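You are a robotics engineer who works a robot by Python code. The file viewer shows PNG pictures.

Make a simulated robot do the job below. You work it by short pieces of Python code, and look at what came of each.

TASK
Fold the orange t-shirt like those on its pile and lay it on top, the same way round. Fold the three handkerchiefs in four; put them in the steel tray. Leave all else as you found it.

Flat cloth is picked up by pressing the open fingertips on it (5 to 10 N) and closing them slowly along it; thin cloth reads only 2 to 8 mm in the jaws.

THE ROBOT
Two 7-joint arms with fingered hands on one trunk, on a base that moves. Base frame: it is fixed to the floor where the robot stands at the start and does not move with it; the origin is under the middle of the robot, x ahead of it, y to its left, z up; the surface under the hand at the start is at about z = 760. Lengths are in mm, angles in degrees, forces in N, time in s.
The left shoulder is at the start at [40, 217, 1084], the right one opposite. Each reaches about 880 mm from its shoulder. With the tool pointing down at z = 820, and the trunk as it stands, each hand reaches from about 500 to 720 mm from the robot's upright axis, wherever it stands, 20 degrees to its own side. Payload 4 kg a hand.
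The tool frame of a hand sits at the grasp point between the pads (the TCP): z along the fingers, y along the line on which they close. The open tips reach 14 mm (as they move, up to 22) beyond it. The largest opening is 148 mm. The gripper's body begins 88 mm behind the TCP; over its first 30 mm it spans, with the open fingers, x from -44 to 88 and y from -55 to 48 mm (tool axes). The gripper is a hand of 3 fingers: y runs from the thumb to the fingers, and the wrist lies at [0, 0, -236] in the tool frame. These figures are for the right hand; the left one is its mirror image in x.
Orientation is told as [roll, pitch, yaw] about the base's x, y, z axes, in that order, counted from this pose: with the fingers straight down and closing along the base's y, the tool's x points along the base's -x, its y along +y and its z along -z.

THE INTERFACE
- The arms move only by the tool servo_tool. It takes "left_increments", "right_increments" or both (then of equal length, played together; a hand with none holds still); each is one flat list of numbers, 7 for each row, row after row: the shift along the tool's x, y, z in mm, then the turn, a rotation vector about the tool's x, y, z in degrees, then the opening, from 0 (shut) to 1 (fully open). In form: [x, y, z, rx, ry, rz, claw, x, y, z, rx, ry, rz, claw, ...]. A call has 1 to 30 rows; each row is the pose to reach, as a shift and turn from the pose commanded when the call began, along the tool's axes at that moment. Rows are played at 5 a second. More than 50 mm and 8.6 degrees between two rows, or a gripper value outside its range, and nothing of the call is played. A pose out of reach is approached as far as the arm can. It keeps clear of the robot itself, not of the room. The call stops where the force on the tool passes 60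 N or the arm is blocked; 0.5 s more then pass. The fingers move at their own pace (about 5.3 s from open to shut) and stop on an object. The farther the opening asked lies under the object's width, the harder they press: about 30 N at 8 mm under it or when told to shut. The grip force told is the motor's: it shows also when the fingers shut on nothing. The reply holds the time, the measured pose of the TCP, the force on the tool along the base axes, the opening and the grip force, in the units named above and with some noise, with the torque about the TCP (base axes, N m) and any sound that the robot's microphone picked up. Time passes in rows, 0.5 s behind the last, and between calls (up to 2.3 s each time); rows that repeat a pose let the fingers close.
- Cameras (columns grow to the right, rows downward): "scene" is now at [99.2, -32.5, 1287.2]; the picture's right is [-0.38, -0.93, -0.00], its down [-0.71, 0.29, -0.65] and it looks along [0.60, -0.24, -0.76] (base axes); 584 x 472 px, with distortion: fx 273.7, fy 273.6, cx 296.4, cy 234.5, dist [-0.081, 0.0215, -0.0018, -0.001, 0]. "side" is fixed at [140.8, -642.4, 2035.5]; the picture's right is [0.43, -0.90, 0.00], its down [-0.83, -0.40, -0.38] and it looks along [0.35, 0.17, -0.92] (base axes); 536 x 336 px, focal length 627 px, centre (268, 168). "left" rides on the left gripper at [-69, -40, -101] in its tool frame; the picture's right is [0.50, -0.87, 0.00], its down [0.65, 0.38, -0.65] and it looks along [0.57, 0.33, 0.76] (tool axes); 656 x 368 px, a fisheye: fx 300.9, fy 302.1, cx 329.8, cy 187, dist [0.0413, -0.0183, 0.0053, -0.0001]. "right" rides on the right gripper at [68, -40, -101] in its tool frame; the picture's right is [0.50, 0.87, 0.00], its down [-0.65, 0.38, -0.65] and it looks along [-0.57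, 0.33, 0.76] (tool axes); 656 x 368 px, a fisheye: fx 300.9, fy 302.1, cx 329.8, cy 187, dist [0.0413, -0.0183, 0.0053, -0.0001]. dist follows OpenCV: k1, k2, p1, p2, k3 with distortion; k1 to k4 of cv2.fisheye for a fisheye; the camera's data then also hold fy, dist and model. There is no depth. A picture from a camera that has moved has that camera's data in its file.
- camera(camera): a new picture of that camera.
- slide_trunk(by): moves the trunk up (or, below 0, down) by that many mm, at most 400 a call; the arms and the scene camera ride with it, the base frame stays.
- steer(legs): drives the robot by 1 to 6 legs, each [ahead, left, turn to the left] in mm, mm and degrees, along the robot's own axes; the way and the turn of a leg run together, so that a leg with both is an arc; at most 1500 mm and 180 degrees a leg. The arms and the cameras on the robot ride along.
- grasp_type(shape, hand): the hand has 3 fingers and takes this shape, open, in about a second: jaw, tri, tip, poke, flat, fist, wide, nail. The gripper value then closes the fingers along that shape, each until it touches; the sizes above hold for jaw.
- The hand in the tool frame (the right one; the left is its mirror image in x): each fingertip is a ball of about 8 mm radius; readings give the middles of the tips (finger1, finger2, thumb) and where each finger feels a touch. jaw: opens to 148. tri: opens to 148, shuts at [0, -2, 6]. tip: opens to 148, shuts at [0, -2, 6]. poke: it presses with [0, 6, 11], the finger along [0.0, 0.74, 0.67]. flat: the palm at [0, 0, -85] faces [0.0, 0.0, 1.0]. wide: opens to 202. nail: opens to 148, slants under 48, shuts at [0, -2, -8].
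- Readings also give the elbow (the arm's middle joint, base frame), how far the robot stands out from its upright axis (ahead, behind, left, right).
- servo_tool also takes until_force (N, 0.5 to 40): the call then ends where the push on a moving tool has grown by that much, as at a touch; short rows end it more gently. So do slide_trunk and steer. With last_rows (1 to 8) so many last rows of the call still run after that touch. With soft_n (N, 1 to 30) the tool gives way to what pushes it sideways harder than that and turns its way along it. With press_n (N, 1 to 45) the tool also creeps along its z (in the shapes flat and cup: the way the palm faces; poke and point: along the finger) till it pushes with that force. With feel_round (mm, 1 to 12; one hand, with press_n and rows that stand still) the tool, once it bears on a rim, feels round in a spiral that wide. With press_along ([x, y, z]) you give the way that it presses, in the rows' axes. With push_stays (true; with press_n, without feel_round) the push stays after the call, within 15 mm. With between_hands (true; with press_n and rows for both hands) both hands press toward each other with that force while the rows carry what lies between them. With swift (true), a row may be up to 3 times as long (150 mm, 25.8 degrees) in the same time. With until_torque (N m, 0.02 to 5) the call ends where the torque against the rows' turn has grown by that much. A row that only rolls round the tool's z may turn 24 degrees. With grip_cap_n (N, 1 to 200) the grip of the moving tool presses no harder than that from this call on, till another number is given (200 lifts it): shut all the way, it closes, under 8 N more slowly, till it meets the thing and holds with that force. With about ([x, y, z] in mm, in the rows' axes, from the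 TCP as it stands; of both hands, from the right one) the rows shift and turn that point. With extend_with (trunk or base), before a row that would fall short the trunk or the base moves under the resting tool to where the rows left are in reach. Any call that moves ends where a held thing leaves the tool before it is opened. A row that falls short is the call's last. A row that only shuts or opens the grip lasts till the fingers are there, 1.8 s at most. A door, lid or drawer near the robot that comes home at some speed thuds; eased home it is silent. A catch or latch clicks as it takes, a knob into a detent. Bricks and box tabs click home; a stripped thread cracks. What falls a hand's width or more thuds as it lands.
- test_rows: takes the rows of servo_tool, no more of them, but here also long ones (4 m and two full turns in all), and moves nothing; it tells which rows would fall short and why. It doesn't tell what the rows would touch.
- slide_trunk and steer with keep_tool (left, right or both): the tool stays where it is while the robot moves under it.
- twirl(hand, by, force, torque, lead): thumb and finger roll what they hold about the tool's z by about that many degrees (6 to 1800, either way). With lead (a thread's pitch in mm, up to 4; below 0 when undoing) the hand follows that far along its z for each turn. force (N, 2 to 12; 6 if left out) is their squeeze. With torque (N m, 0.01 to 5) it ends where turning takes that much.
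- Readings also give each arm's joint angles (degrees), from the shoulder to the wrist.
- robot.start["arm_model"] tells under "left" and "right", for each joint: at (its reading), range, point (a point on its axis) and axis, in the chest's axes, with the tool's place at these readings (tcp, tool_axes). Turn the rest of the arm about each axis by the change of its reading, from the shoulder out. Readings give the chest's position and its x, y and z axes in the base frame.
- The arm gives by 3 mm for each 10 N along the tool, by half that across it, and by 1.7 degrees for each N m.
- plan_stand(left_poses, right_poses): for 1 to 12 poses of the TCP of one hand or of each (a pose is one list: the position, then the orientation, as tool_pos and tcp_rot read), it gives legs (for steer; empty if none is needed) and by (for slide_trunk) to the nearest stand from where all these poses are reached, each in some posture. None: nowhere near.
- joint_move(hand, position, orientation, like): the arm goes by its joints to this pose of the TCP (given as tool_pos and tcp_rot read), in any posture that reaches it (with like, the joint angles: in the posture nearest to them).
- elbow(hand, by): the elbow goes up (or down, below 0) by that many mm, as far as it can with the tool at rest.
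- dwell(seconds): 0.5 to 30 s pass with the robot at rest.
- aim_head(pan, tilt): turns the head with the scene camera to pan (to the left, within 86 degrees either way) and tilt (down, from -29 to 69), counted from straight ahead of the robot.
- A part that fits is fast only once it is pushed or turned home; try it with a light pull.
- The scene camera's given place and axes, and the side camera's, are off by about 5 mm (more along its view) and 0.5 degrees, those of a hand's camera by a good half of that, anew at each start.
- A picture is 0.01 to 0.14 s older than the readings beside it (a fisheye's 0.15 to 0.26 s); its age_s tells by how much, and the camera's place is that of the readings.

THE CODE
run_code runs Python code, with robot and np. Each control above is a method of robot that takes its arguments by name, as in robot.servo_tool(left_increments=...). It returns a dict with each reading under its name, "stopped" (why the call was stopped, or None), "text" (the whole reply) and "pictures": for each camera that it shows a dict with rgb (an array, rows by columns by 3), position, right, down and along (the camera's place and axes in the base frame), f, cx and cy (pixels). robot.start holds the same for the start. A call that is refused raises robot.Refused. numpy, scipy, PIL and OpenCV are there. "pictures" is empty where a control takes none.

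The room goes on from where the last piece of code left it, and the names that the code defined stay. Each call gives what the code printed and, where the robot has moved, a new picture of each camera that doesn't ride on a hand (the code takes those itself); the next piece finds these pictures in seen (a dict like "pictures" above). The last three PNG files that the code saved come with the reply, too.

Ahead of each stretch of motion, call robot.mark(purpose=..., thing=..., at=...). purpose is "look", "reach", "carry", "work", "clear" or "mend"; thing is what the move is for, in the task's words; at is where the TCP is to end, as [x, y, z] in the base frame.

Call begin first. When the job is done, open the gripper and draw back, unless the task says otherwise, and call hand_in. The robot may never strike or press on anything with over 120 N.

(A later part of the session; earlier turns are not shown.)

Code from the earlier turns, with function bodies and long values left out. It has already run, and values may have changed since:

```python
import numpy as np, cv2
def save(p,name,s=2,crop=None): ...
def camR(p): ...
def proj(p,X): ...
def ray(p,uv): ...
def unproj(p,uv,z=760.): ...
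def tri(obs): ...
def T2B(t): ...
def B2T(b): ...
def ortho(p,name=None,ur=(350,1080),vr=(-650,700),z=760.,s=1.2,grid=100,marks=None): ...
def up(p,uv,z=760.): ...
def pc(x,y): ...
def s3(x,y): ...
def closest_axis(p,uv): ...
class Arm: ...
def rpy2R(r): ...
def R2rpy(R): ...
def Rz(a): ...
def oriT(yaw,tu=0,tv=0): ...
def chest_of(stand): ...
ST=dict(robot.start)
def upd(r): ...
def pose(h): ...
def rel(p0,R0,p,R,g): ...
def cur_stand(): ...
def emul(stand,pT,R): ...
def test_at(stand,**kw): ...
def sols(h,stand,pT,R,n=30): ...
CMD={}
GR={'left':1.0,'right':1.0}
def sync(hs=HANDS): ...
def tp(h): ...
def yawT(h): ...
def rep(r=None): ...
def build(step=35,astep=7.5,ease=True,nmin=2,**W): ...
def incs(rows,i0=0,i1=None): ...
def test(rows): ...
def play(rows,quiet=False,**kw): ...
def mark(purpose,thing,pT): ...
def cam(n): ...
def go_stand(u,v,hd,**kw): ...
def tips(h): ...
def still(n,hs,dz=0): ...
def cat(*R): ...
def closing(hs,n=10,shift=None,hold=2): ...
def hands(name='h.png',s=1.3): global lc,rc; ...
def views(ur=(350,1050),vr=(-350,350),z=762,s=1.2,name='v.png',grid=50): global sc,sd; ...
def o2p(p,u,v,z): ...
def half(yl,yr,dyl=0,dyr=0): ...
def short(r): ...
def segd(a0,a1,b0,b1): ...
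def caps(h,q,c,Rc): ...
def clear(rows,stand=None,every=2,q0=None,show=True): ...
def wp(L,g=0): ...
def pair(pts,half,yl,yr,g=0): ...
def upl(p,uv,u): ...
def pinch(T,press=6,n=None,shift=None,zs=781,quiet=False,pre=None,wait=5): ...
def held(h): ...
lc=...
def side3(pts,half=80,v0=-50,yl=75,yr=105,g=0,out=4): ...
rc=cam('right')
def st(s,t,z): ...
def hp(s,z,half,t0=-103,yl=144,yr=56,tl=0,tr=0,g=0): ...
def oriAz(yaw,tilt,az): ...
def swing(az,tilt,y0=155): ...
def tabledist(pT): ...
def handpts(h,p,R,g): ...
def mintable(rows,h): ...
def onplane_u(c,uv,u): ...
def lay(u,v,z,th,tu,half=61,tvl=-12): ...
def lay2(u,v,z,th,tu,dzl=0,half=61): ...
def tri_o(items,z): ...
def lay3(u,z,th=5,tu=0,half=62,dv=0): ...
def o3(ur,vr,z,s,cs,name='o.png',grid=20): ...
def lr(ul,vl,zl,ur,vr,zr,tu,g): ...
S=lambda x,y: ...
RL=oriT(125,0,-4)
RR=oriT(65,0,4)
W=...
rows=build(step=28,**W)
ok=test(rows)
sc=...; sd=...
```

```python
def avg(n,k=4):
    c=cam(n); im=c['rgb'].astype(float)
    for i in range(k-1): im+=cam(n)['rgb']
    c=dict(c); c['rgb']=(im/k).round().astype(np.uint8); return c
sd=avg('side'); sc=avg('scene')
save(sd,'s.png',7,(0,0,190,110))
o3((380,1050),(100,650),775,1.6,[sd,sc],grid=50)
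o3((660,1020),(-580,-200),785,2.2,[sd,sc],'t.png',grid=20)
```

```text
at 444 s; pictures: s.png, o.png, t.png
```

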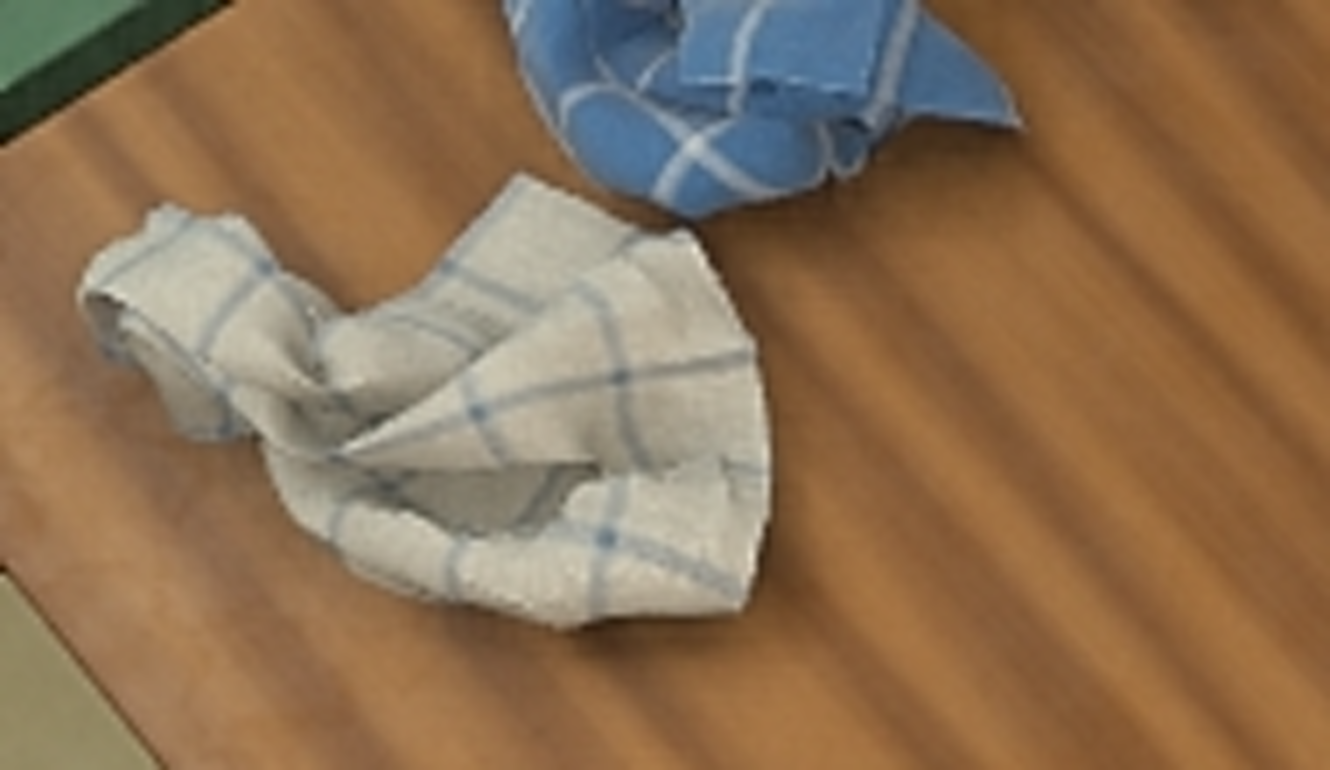

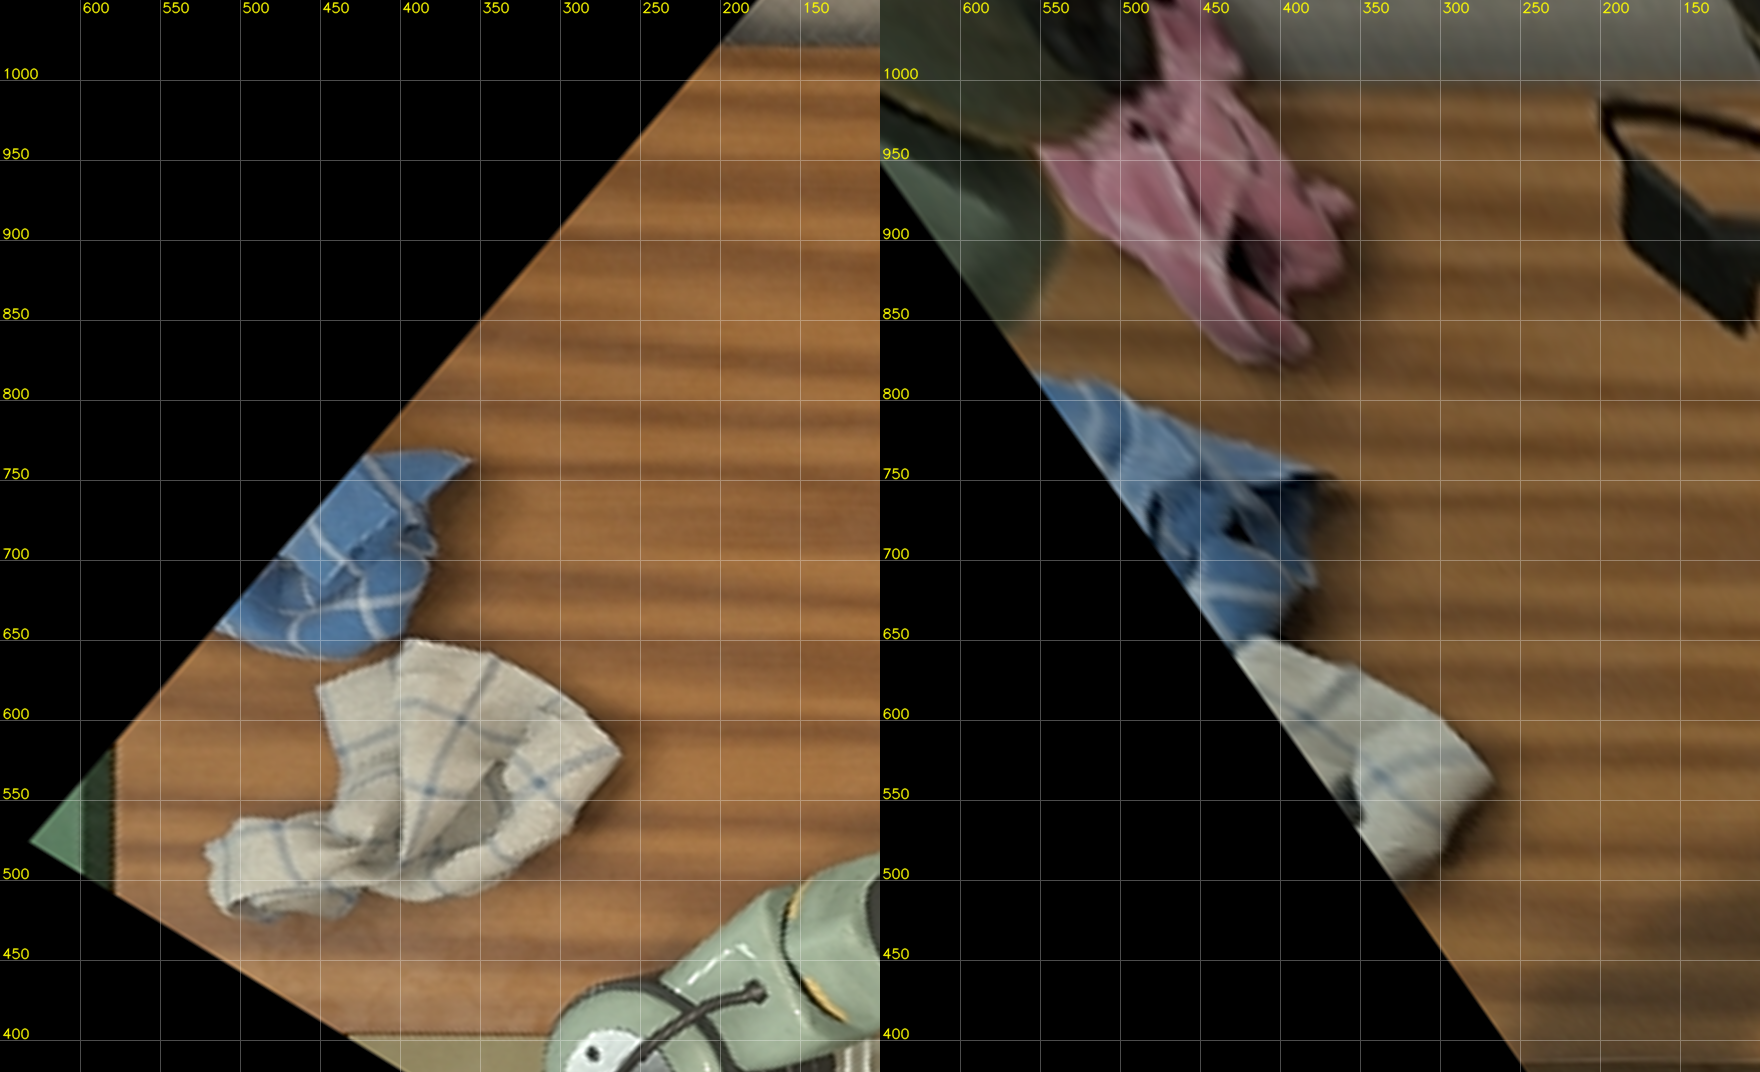

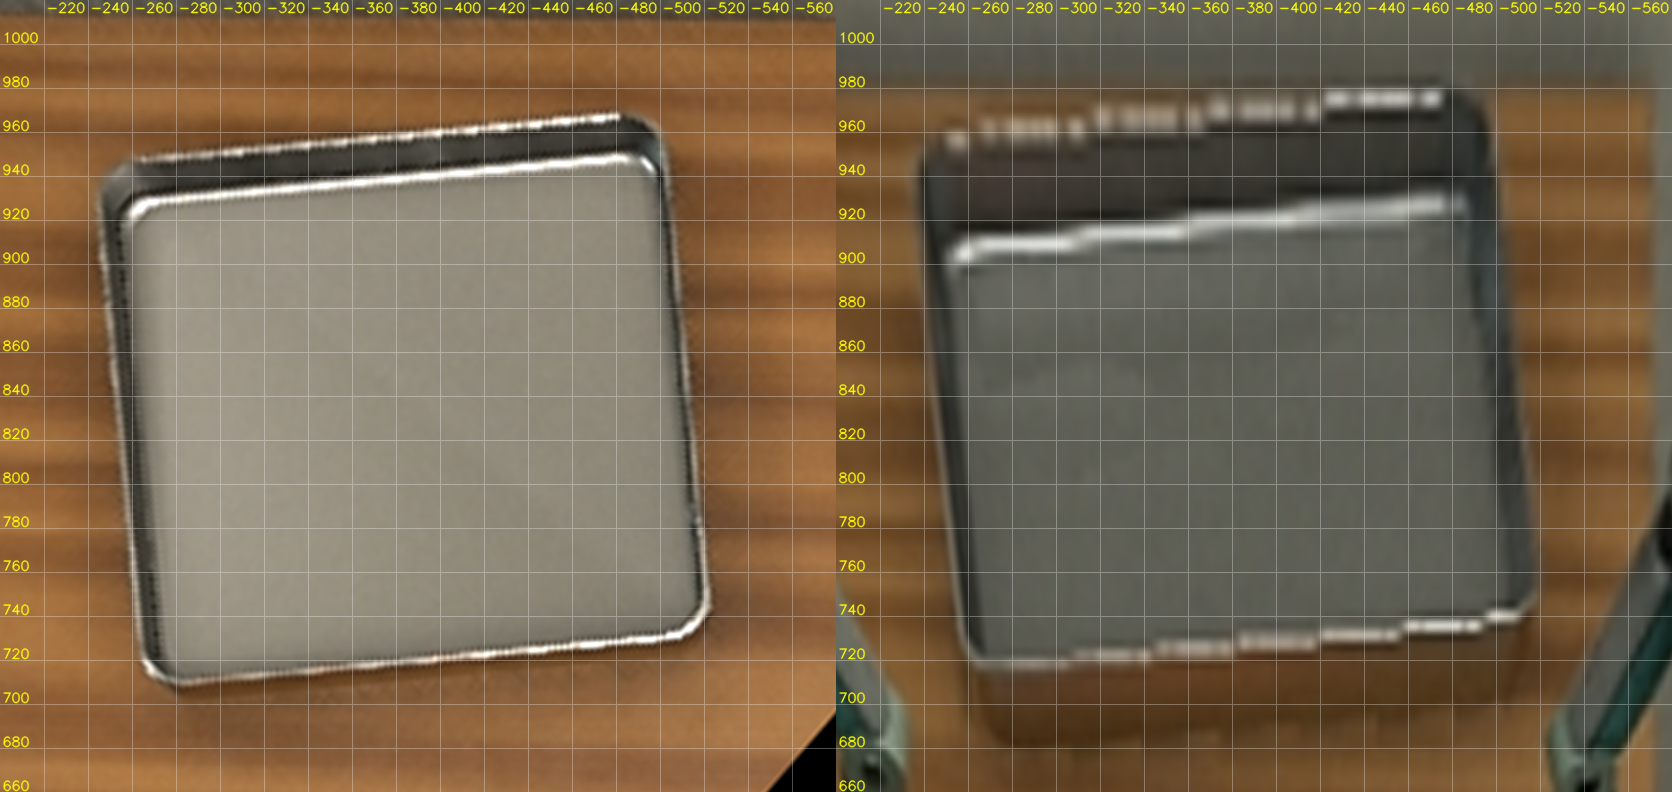

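```python
mark('reach','white handkerchief',(600,400,900))
print(short(test_at((110,110,0,1077),left=[([590,400,900],oriT(125)),([615,440,780],oriT(145))],right=[([560,60,920],oriT(70))]*2)))
r=go_stand(110,110,0)
sc=avg('scene'); save(sc,'s.png',5,(0,90,260,330))
```

```text
every row is in reach
L T [563.8 266.4 928.8] yaw 114.8 zT [-0. -0. -1.] F [-0.1 -0.   0.3] w 28.9 gf 0.0 q [96, 37, -81, 110, -124, 124, 56]
R T [562.8 -34.3 927.6] yaw 69.7 zT [-0.  0. -1.] F [ 0.3 -1.  -0.9] w 31.2 gf 0.1 q [98, 36, -85, 110, -121, 120, 55]
t 447.8 stand [ 107.9  113.3    0.1 1077.2]
at 448 s; pictures: scene, side, s.png
```

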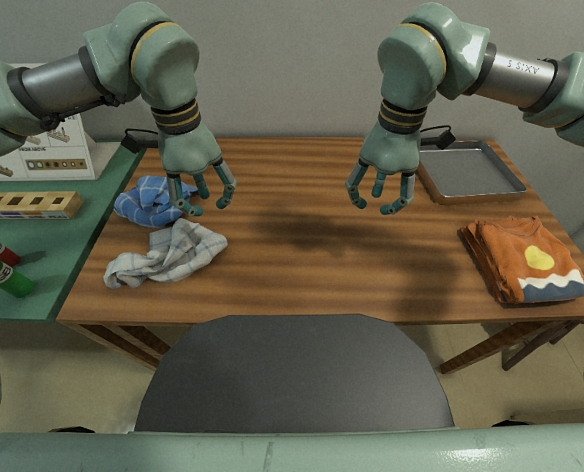

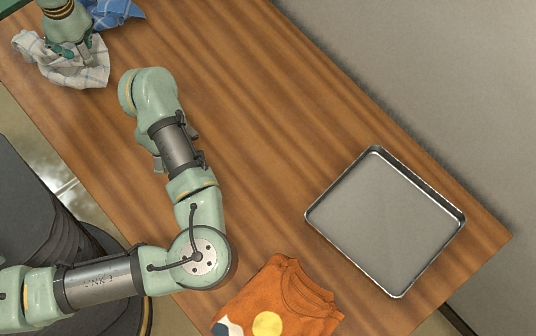

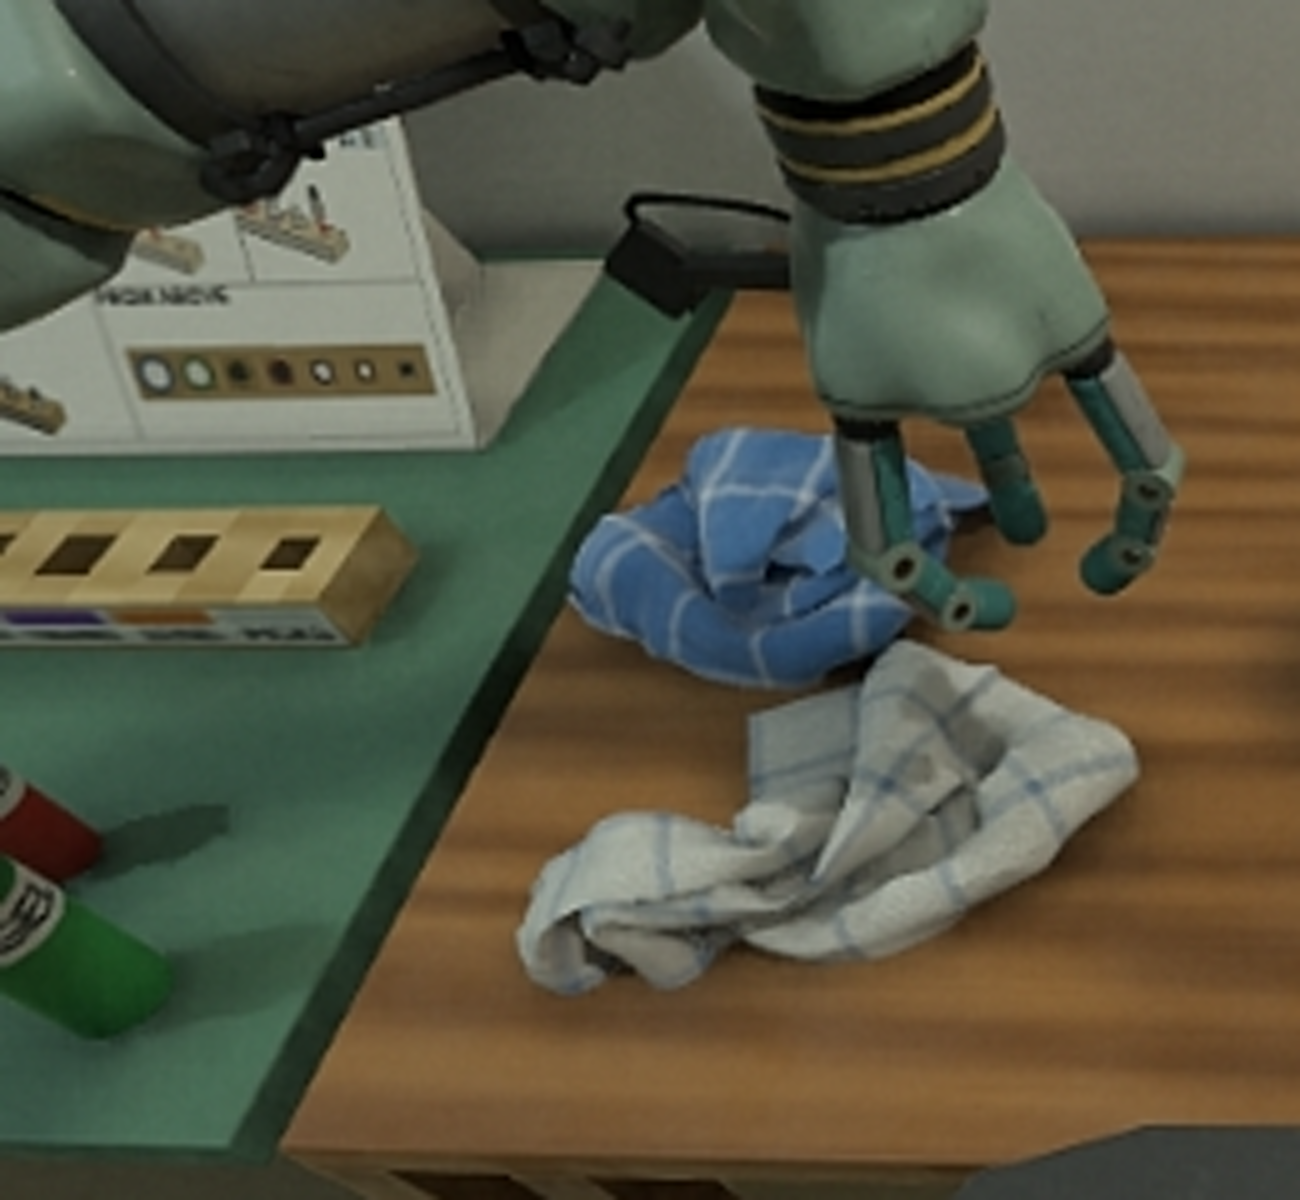

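```python
lcA=avg('left',2)
rows=build(step=30,left=[([585,395,880],oriT(130),0.2)],right=[([560,40,900],oriT(70),0.17)]); ok=test(rows)
if ok:
    r=play(rows); lc=avg('left',2); save(lcA,'a.png',2.2); save(lc,'l.png',2.2); sd=avg('side'); sc=avg('scene')
    o3((440,680),(240,560),775,2.6,[lcA,lc])
```

```text
test 7 rows: every row is in reach
  | left joints allow a turn about the tool's z of: [230.0, -140.0]
  | right joints allow a turn about the tool's z of: [130.0, -240.0]
L T [584.9 395.2 879.6] yaw 130.0 zT [-0. -0. -1.] F [-1.  -0.1  0.5] w 28.9 gf 0.0 q [91, 53, -84, 107, -128, 119, 54]
R T [559.7  40.6 900.1] yaw 69.7 zT [-0.  0. -1.] F [ 0.9 -1.8 -0.4] w 24.2 gf 0.1 q [94, 25, -84, 108, -124, 118, 64]
t 450.2 stand [ 107.9  113.3    0.1 1077.2]
at 450 s; pictures: scene, side, a.png, l.png, o.png
```

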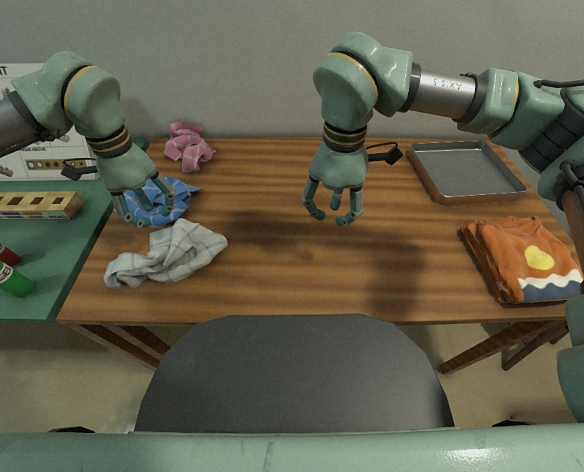

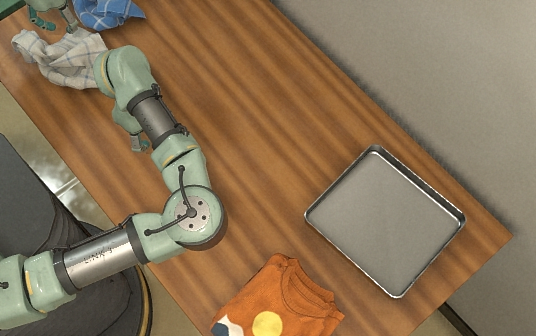

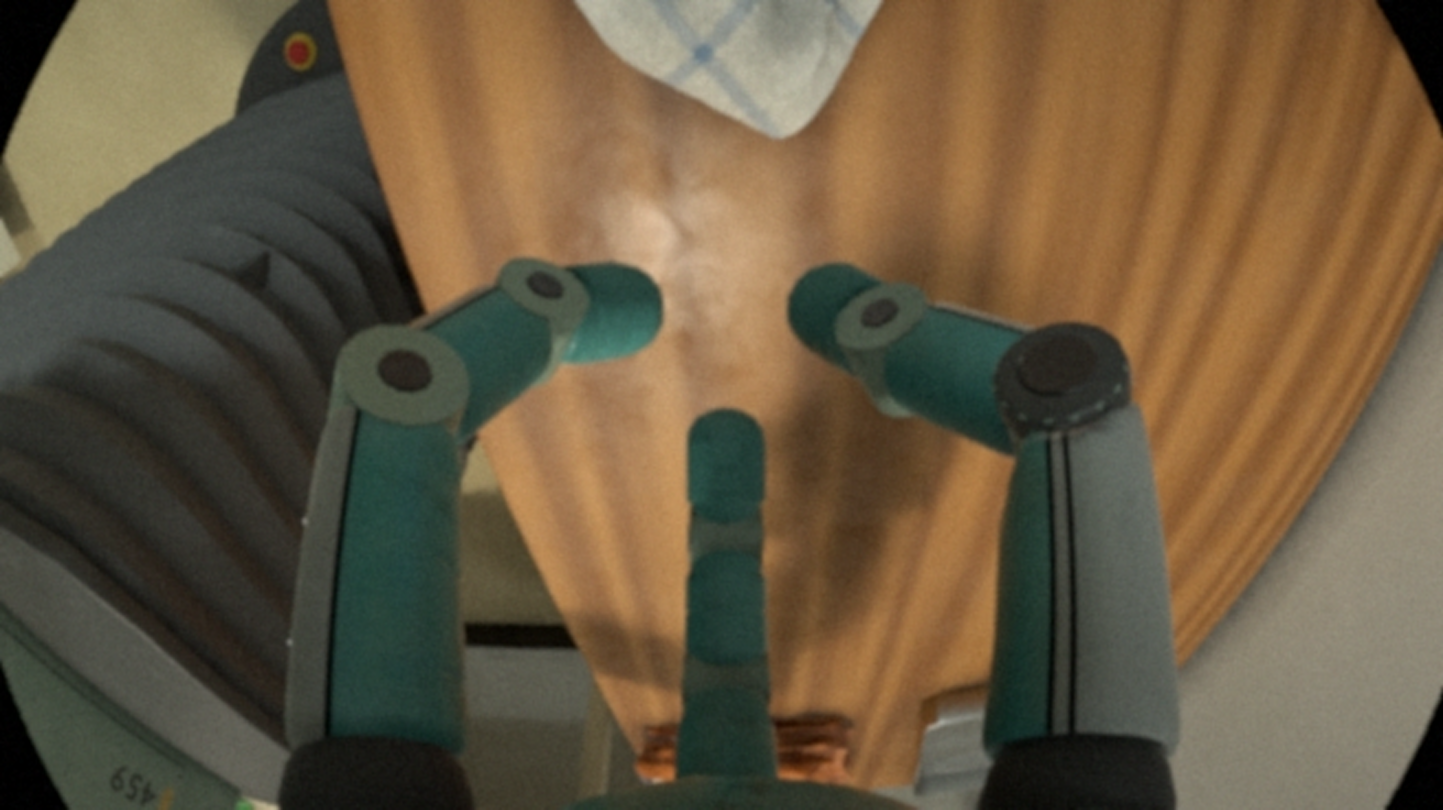

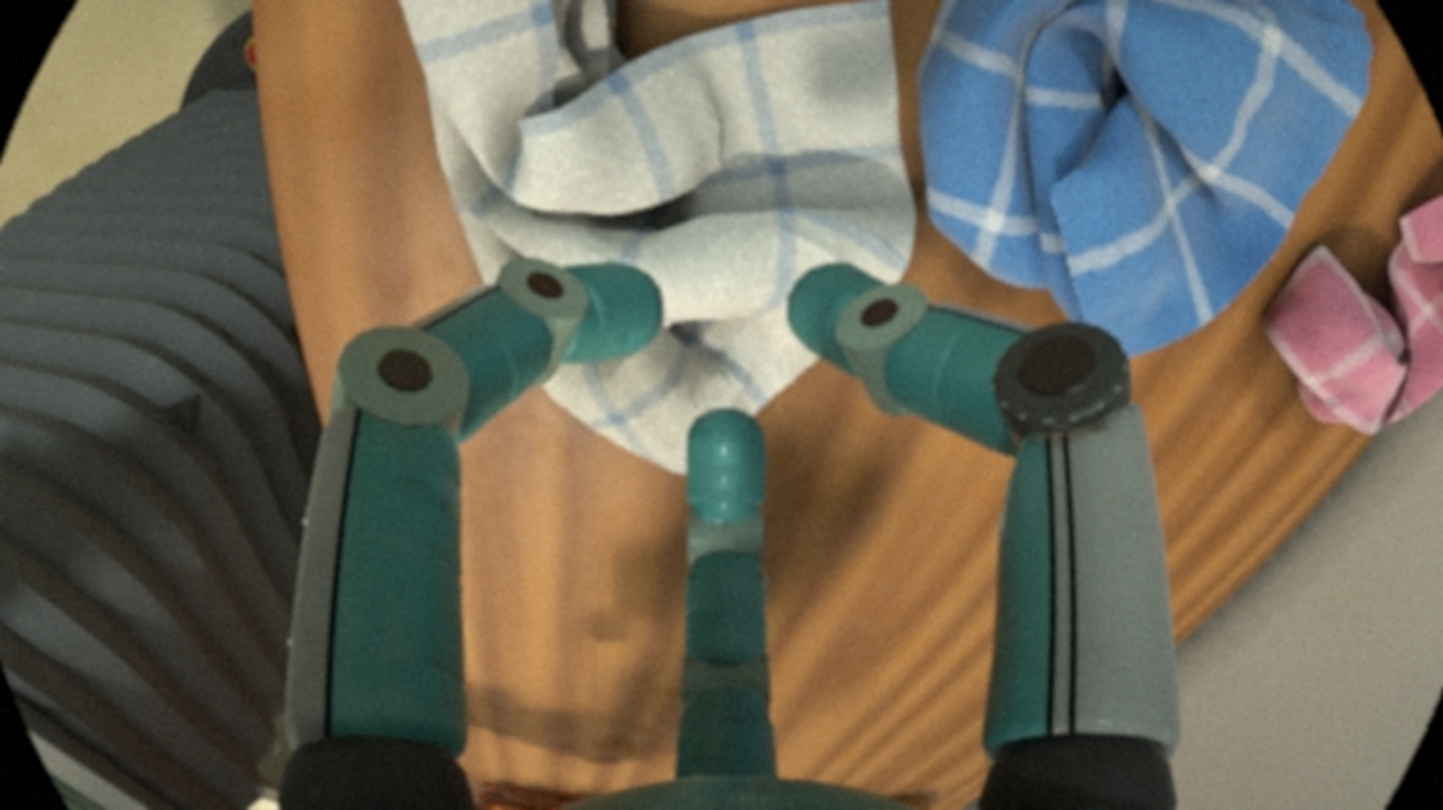

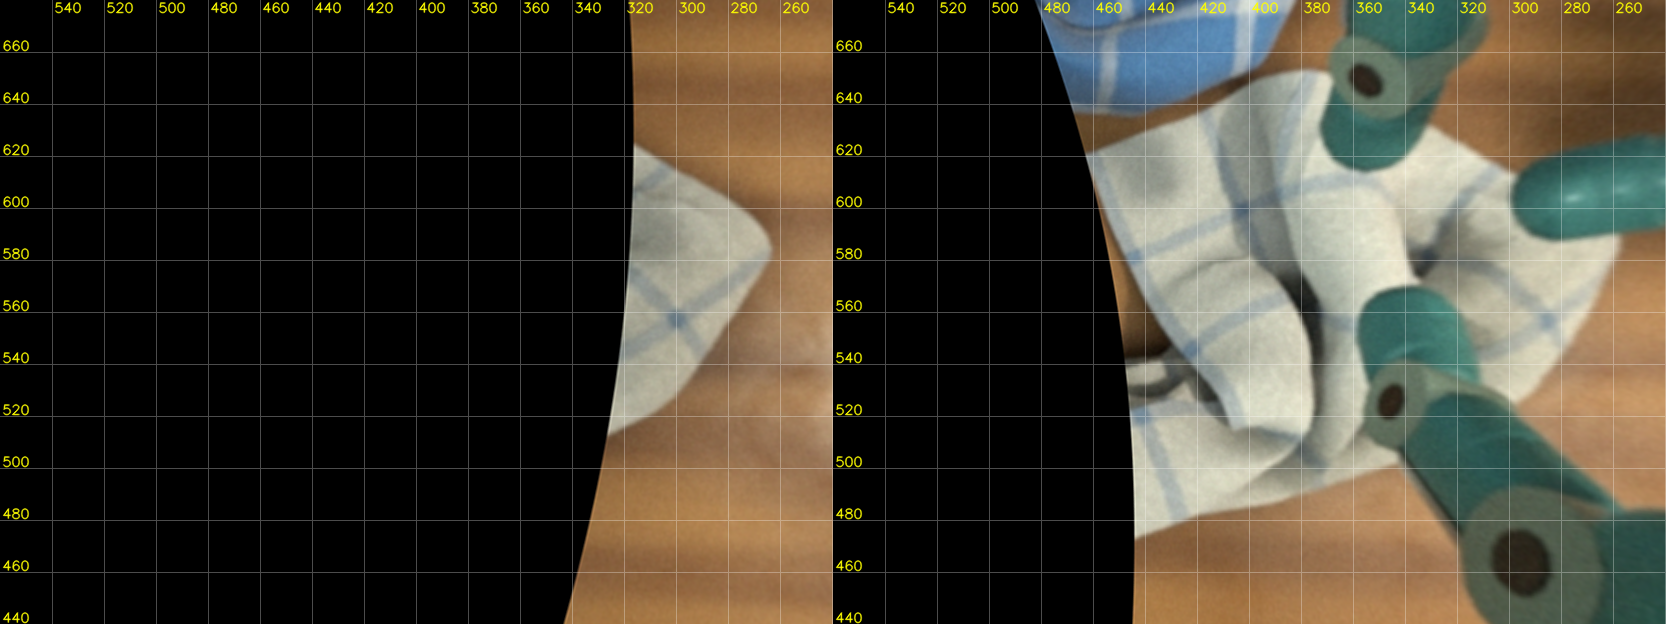

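```python
p,e=tri([(lc,(888/2.2,1/2.2)),(sc,(150,233))]); c=B2T(p); print(c.round(1),e)
cu,cv=c[0]-5,c[1]-13.5
mark('reach','white handkerchief',(cu,cv,774))
r=pinch({'left':(cu,cv,157,780)},press=6,pre={'left':[([cu-4,cv-6,825],oriT(150),0.15),([cu,cv,795],oriT(157),0.14)]})
print(held('left')); lc=cam('left'); save(lc,'l.png',2)
```

```text
[619.7 464.7 764.9] [4.4, 4.4]
  | left_mean force: [-0.22, 0.88, 4.84]
  | right_mean force: [0.01, -1.64, -0.63]
  | left joints allow a turn about the tool's z of: [260.0, -120.0]
L T [615.4 450.6 771.8] yaw 156.8 zT [ 0. -0. -1.] F [-0.2  1.5  5.7] w 11.6 gf 29.8 q [75, 55, -80, 96, -133, 107, 74]
R T [559.6  40.5 900.2] yaw 69.7 zT [-0.  0. -1.] F [ 0.5 -1.5 -0.7] w 24.2 gf 0.1 q [94, 25, -84, 108, -124, 118, 64]
t 456.2 stand [ 108.   113.3    0.1 1077.2]
True
at 456 s; pictures: scene, side, l.png
```

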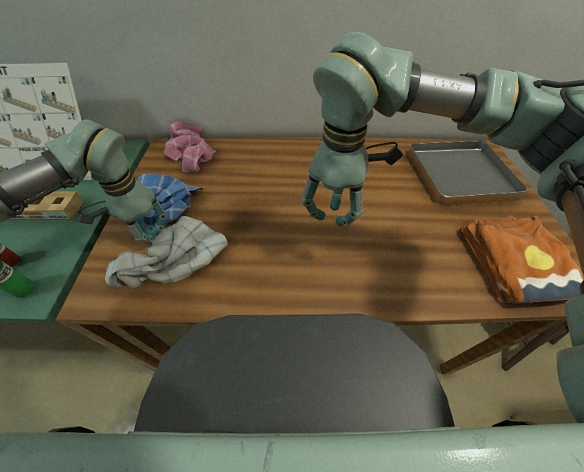

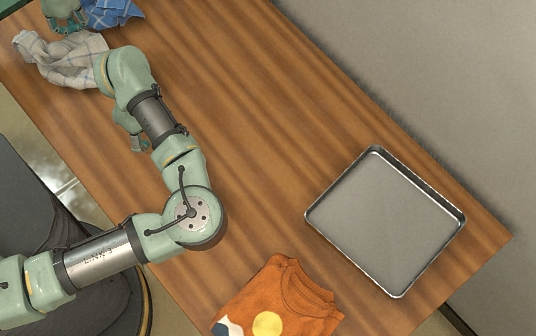

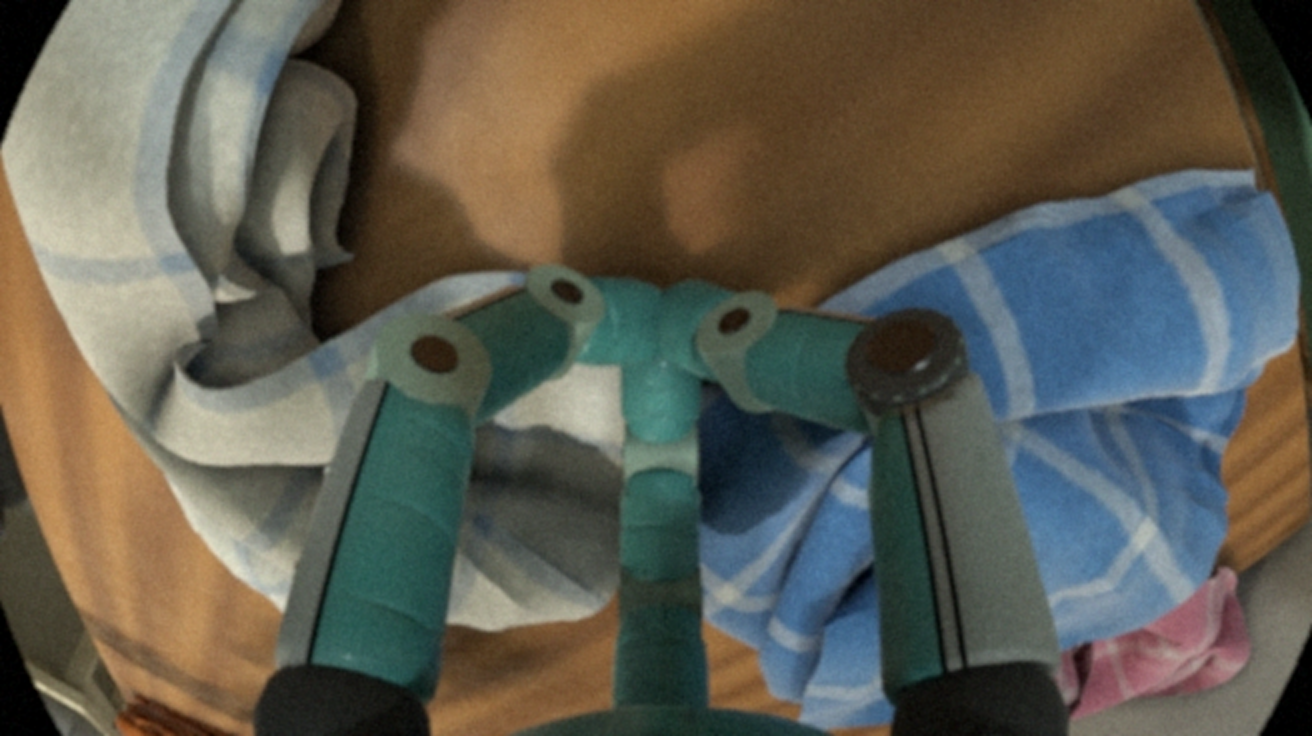

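```python
mark('work','white handkerchief',(630,215,1150))
L=[([610,440,830],oriT(152),0),([590,380,960],oriAz(140,15,-45),0),([605,290,1090],oriAz(128,35,-45),0),([630,215,1150],oriAz(120,48,-45),0)]
R_=[([562,25,900],oriT(68,2,4),0.19),([570,0,900],oriAz(62,18,70),0.24),([585,-10,895],oriAz(55,38,70),0.3),([590,-5,890],oriAz(50,52,70),0.34)]
rows=build(step=34,left=L,right=R_); clear(rows); ok=test(rows)
if ok:
    r=play(rows); print(held('left')); hands(s=1.4); sc=avg('scene',2); sd=cam('side'); save(sc,'s.png',4,(130,0,370,280))
```

```text
clearance (275, 15, 'palm', 'palm') ik err 0.2 {'left': [99, 41, -55, 110, -122, 100, 72], 'right': [53, 53, -48, 119, -109, 69, 75]}
test 16 rows: every row is in reach
DEV 391.0702035803281
STOPPED: stopped in row 3 (left hand): the held thing left the tool; the commanded pose is now the measured one
  | left joints allow a turn about the tool's z of: [250.0, -120.0]
  | right joints allow a turn about the tool's z of: [130.0, -240.0]
  | stopped in row 3 (left hand): the held thing left the tool; the commanded pose is now the measured one
L T [608.5 439.5 830.5] yaw 152.4 zT [ 0.01 -0.   -1.  ] F [-0.2  0.5 -0.5] w 0.4 gf 0.1 q [83, 56, -81, 100, -132, 114, 69]
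R T [561.6  25.  900.3] yaw 67.8 zT [ 0.03  0.08 -1.  ] F [-0.  -0.9 -0.8] w 27.8 gf 0.0 q [92, 30, -82, 111, -124, 115, 66]
t 457.3 stand [ 107.9  113.3    0.1 1077.2]
False
at 457 s; pictures: scene, side, h.png, s.png
```

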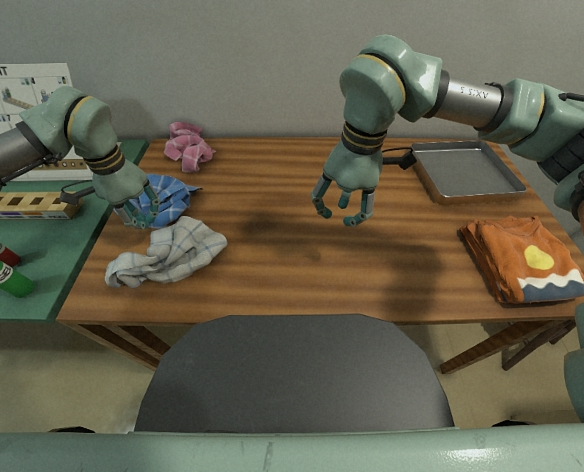

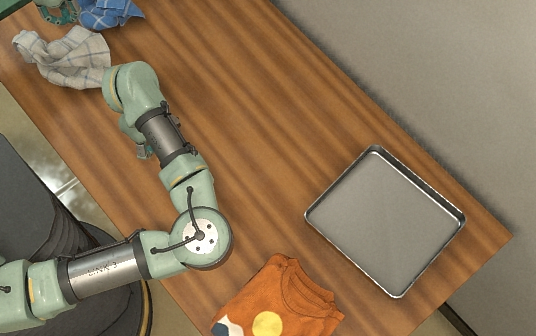

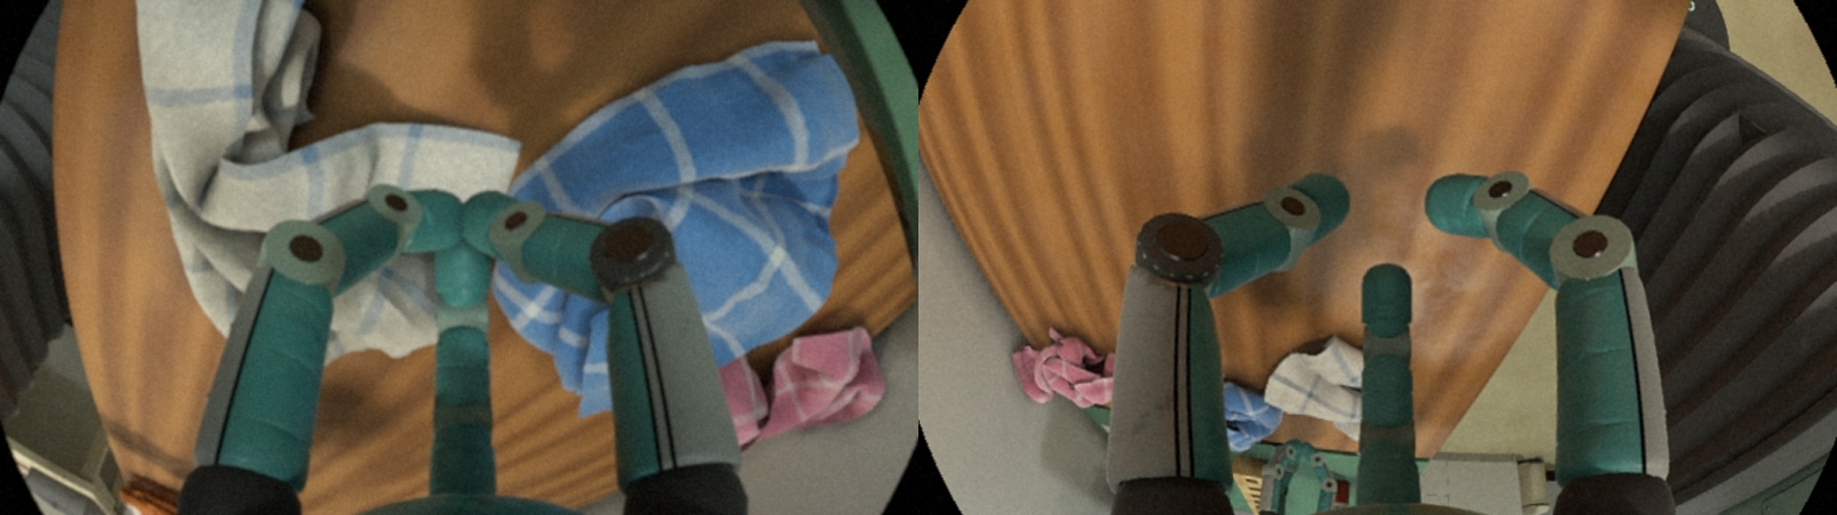

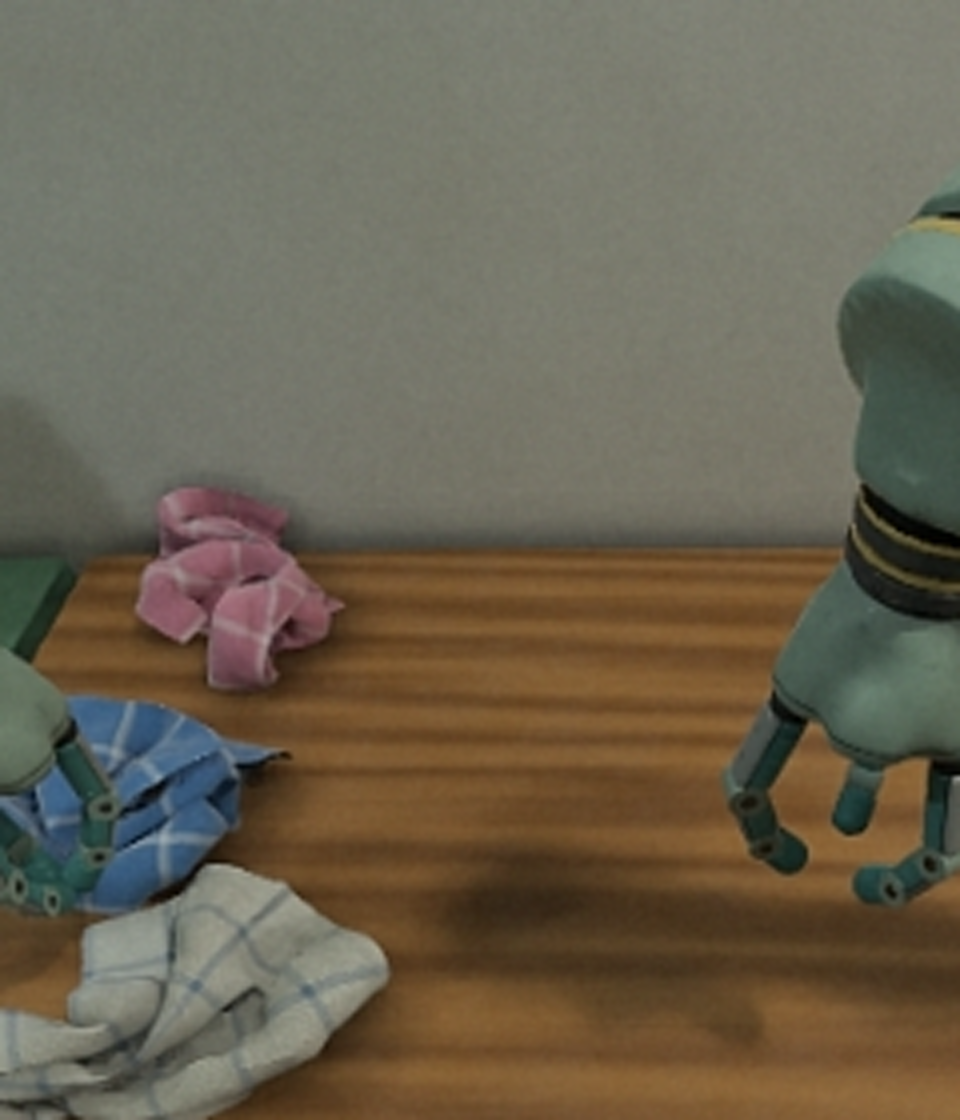

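```python
print(up(lc,(521/1.4,142/1.4),763),up(lc,(521/1.4,142/1.4),770),up(sc,(151.5,232),763),up(sc,(151.5,232),770))
o3((540,690),(370,520),765,4.5,[lc,sc])
```

```text
[[630. 454. 763.]] [[627. 457. 770.]] [[620. 465. 763.]] [[615. 460. 770.]]
at 457 s; pictures: o.png
```

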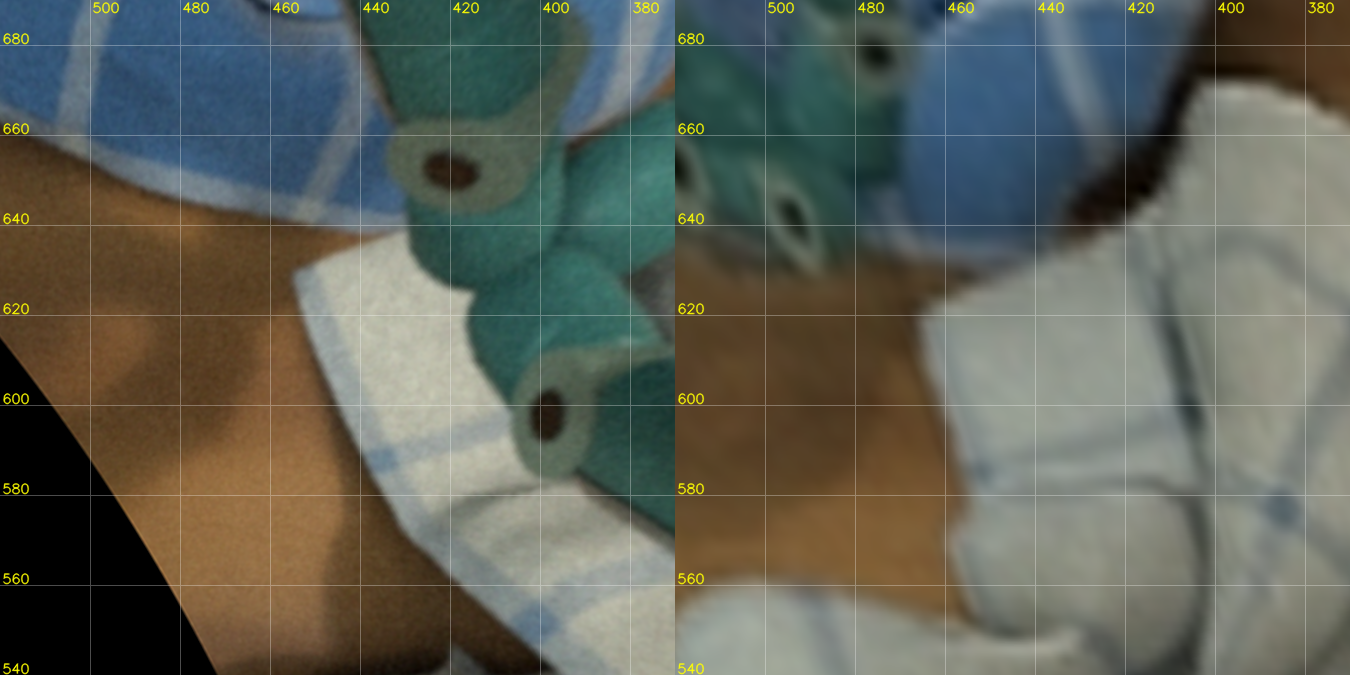

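```python
mark('mend','white handkerchief',(619,432,774))
GR['left']=0.0
r=pinch({'left':(619.5,432.5,154,780)},press=6,pre={'left':[([616,435,812],oriT(153),0.15),([619.5,432.5,795],oriT(154),0.17)]})
print(held('left')); lc=cam('left'); save(lc,'l.png',2)
if held('left'):
    mark('work','white handkerchief',(630,215,1150))
    L=[([614,424,830],oriT(150),0),([590,375,960],oriAz(140,15,-45),0),([605,290,1090],oriAz(128,35,-45),0),([630,215,1150],oriAz(120,48,-45),0)]
    R_=[([563,20,900],oriT(67,3,6),0.2),([570,0,900],oriAz(62,18,70),0.24),([585,-10,895],oriAz(55,38,70),0.3),([590,-5,890],oriAz(50,52,70),0.34)]
    rows=build(step=34,left=L,right=R_); ok=test(rows)
    if ok:
        r=play(rows); print(held('left')); hands(s=1.4); sc=avg('scene',2); sd=cam('side'); save(sc,'s.png',4,(130,0,370,280))
```

```text
STOPPED: stopped in row 10 (left hand): the held thing left the tool; the commanded pose is now the measured one
  | left_mean force: [-0.39, 0.74, 4.12]
  | right_mean force: [-0.21, -1.07, -0.92]
  | left joints allow a turn about the tool's z of: [250.0, -120.0]
  | stopped in row 10 (left hand): the held thing left the tool; the commanded pose is now the measured one
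L T [619.9 432.1 774.7] yaw 153.9 zT [ 0.01 -0.   -1.  ] F [-0.7  0.2  6.9] w 6.0 gf 28.0 q [76, 53, -81, 96, -133, 107, 73]
R T [561.2  24.8 900.3] yaw 67.8 zT [ 0.03  0.08 -1.  ] F [ 0.3 -1.2 -1.2] w 27.8 gf 0.1 q [92, 30, -82, 111, -124, 115, 66]
t 462.8 stand [ 107.9  113.3    0.1 1077.2]
False
at 463 s; pictures: scene, side, l.png
```

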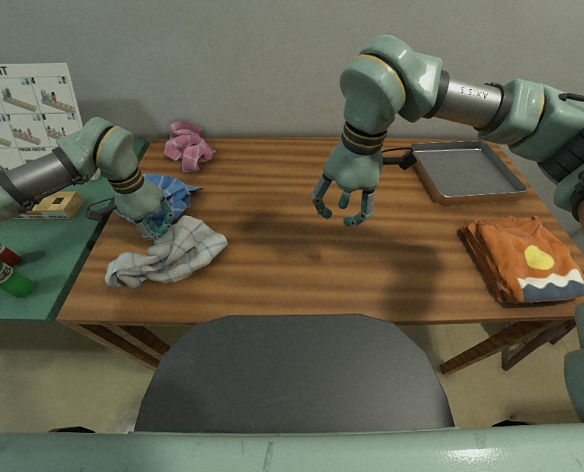

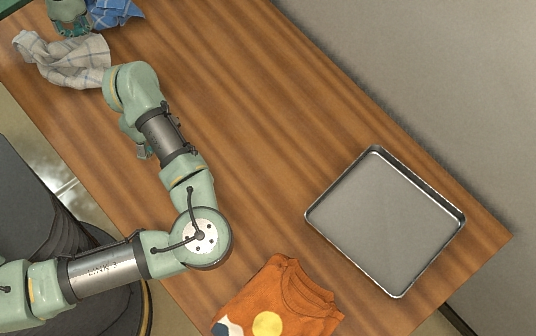

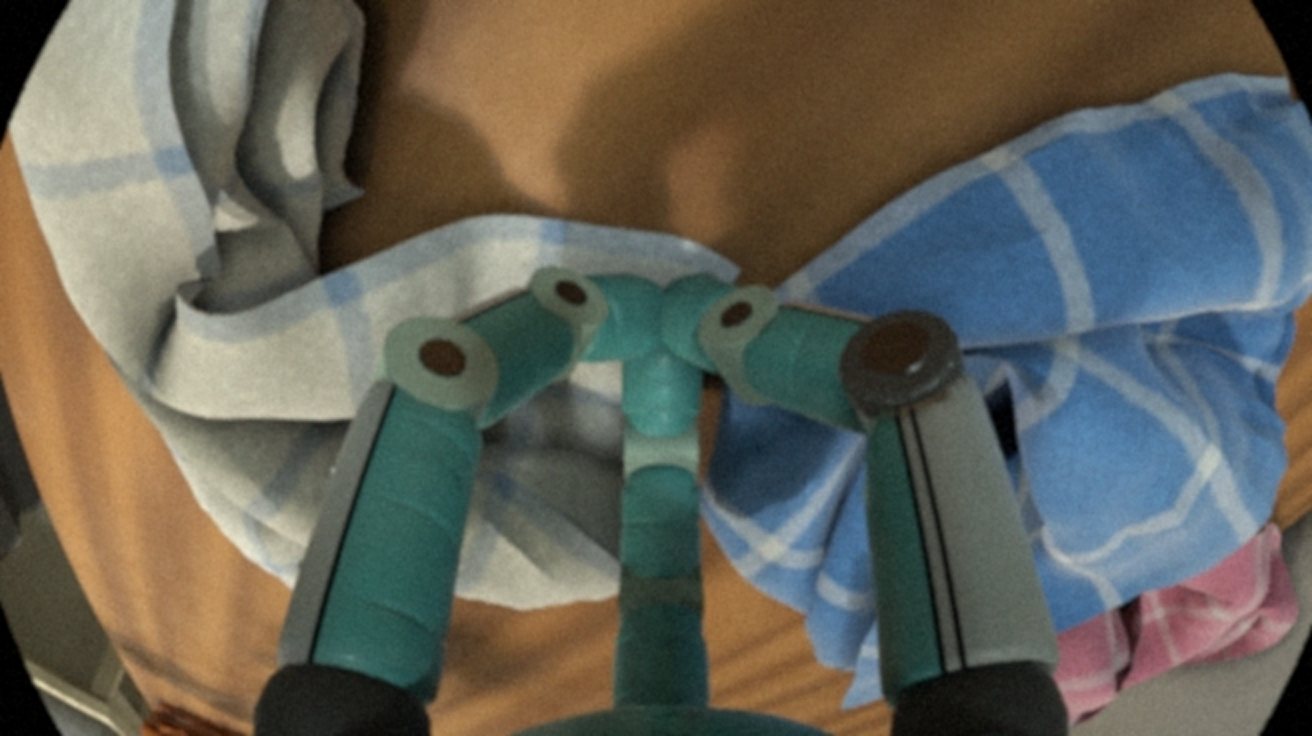

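```python
GR['left']=0.0
r=play(build(step=10,left=[([619,432,802],oriT(154),0)]))
lc=cam('left'); save(lc,'l.png',2); print(ST['left_fingertips'])
```

```text
DEV 11.42088319125942
STOPPED: stopped in row 4 (left hand): the held thing left the tool; the commanded pose is now the measured one
  | left joints allow a turn about the tool's z of: [250.0, -120.0]
  | stopped in row 4 (left hand): the held thing left the tool; the commanded pose is now the measured one
L T [619.2 432.7 790.6] yaw 153.9 zT [ 0. -0. -1.] F [-0.3  0.7  0.1] w 0.0 gf 3.3 q [78, 53, -81, 97, -133, 110, 72]
R T [561.6  25.4 900.1] yaw 67.8 zT [ 0.03  0.07 -1.  ] F [ 0.  -1.3 -1.1] w 27.8 gf 0.1 q [92, 30, -82, 111, -124, 115, 66]
t 464.5 stand [ 108.   113.3    0.1 1077.2]
[[-7.5, 4.6, 6.8], [6.9, 4.4, 7.6], [-0.2, -7.8, 7.6]]
at 464 s; pictures: scene, side, l.png
```

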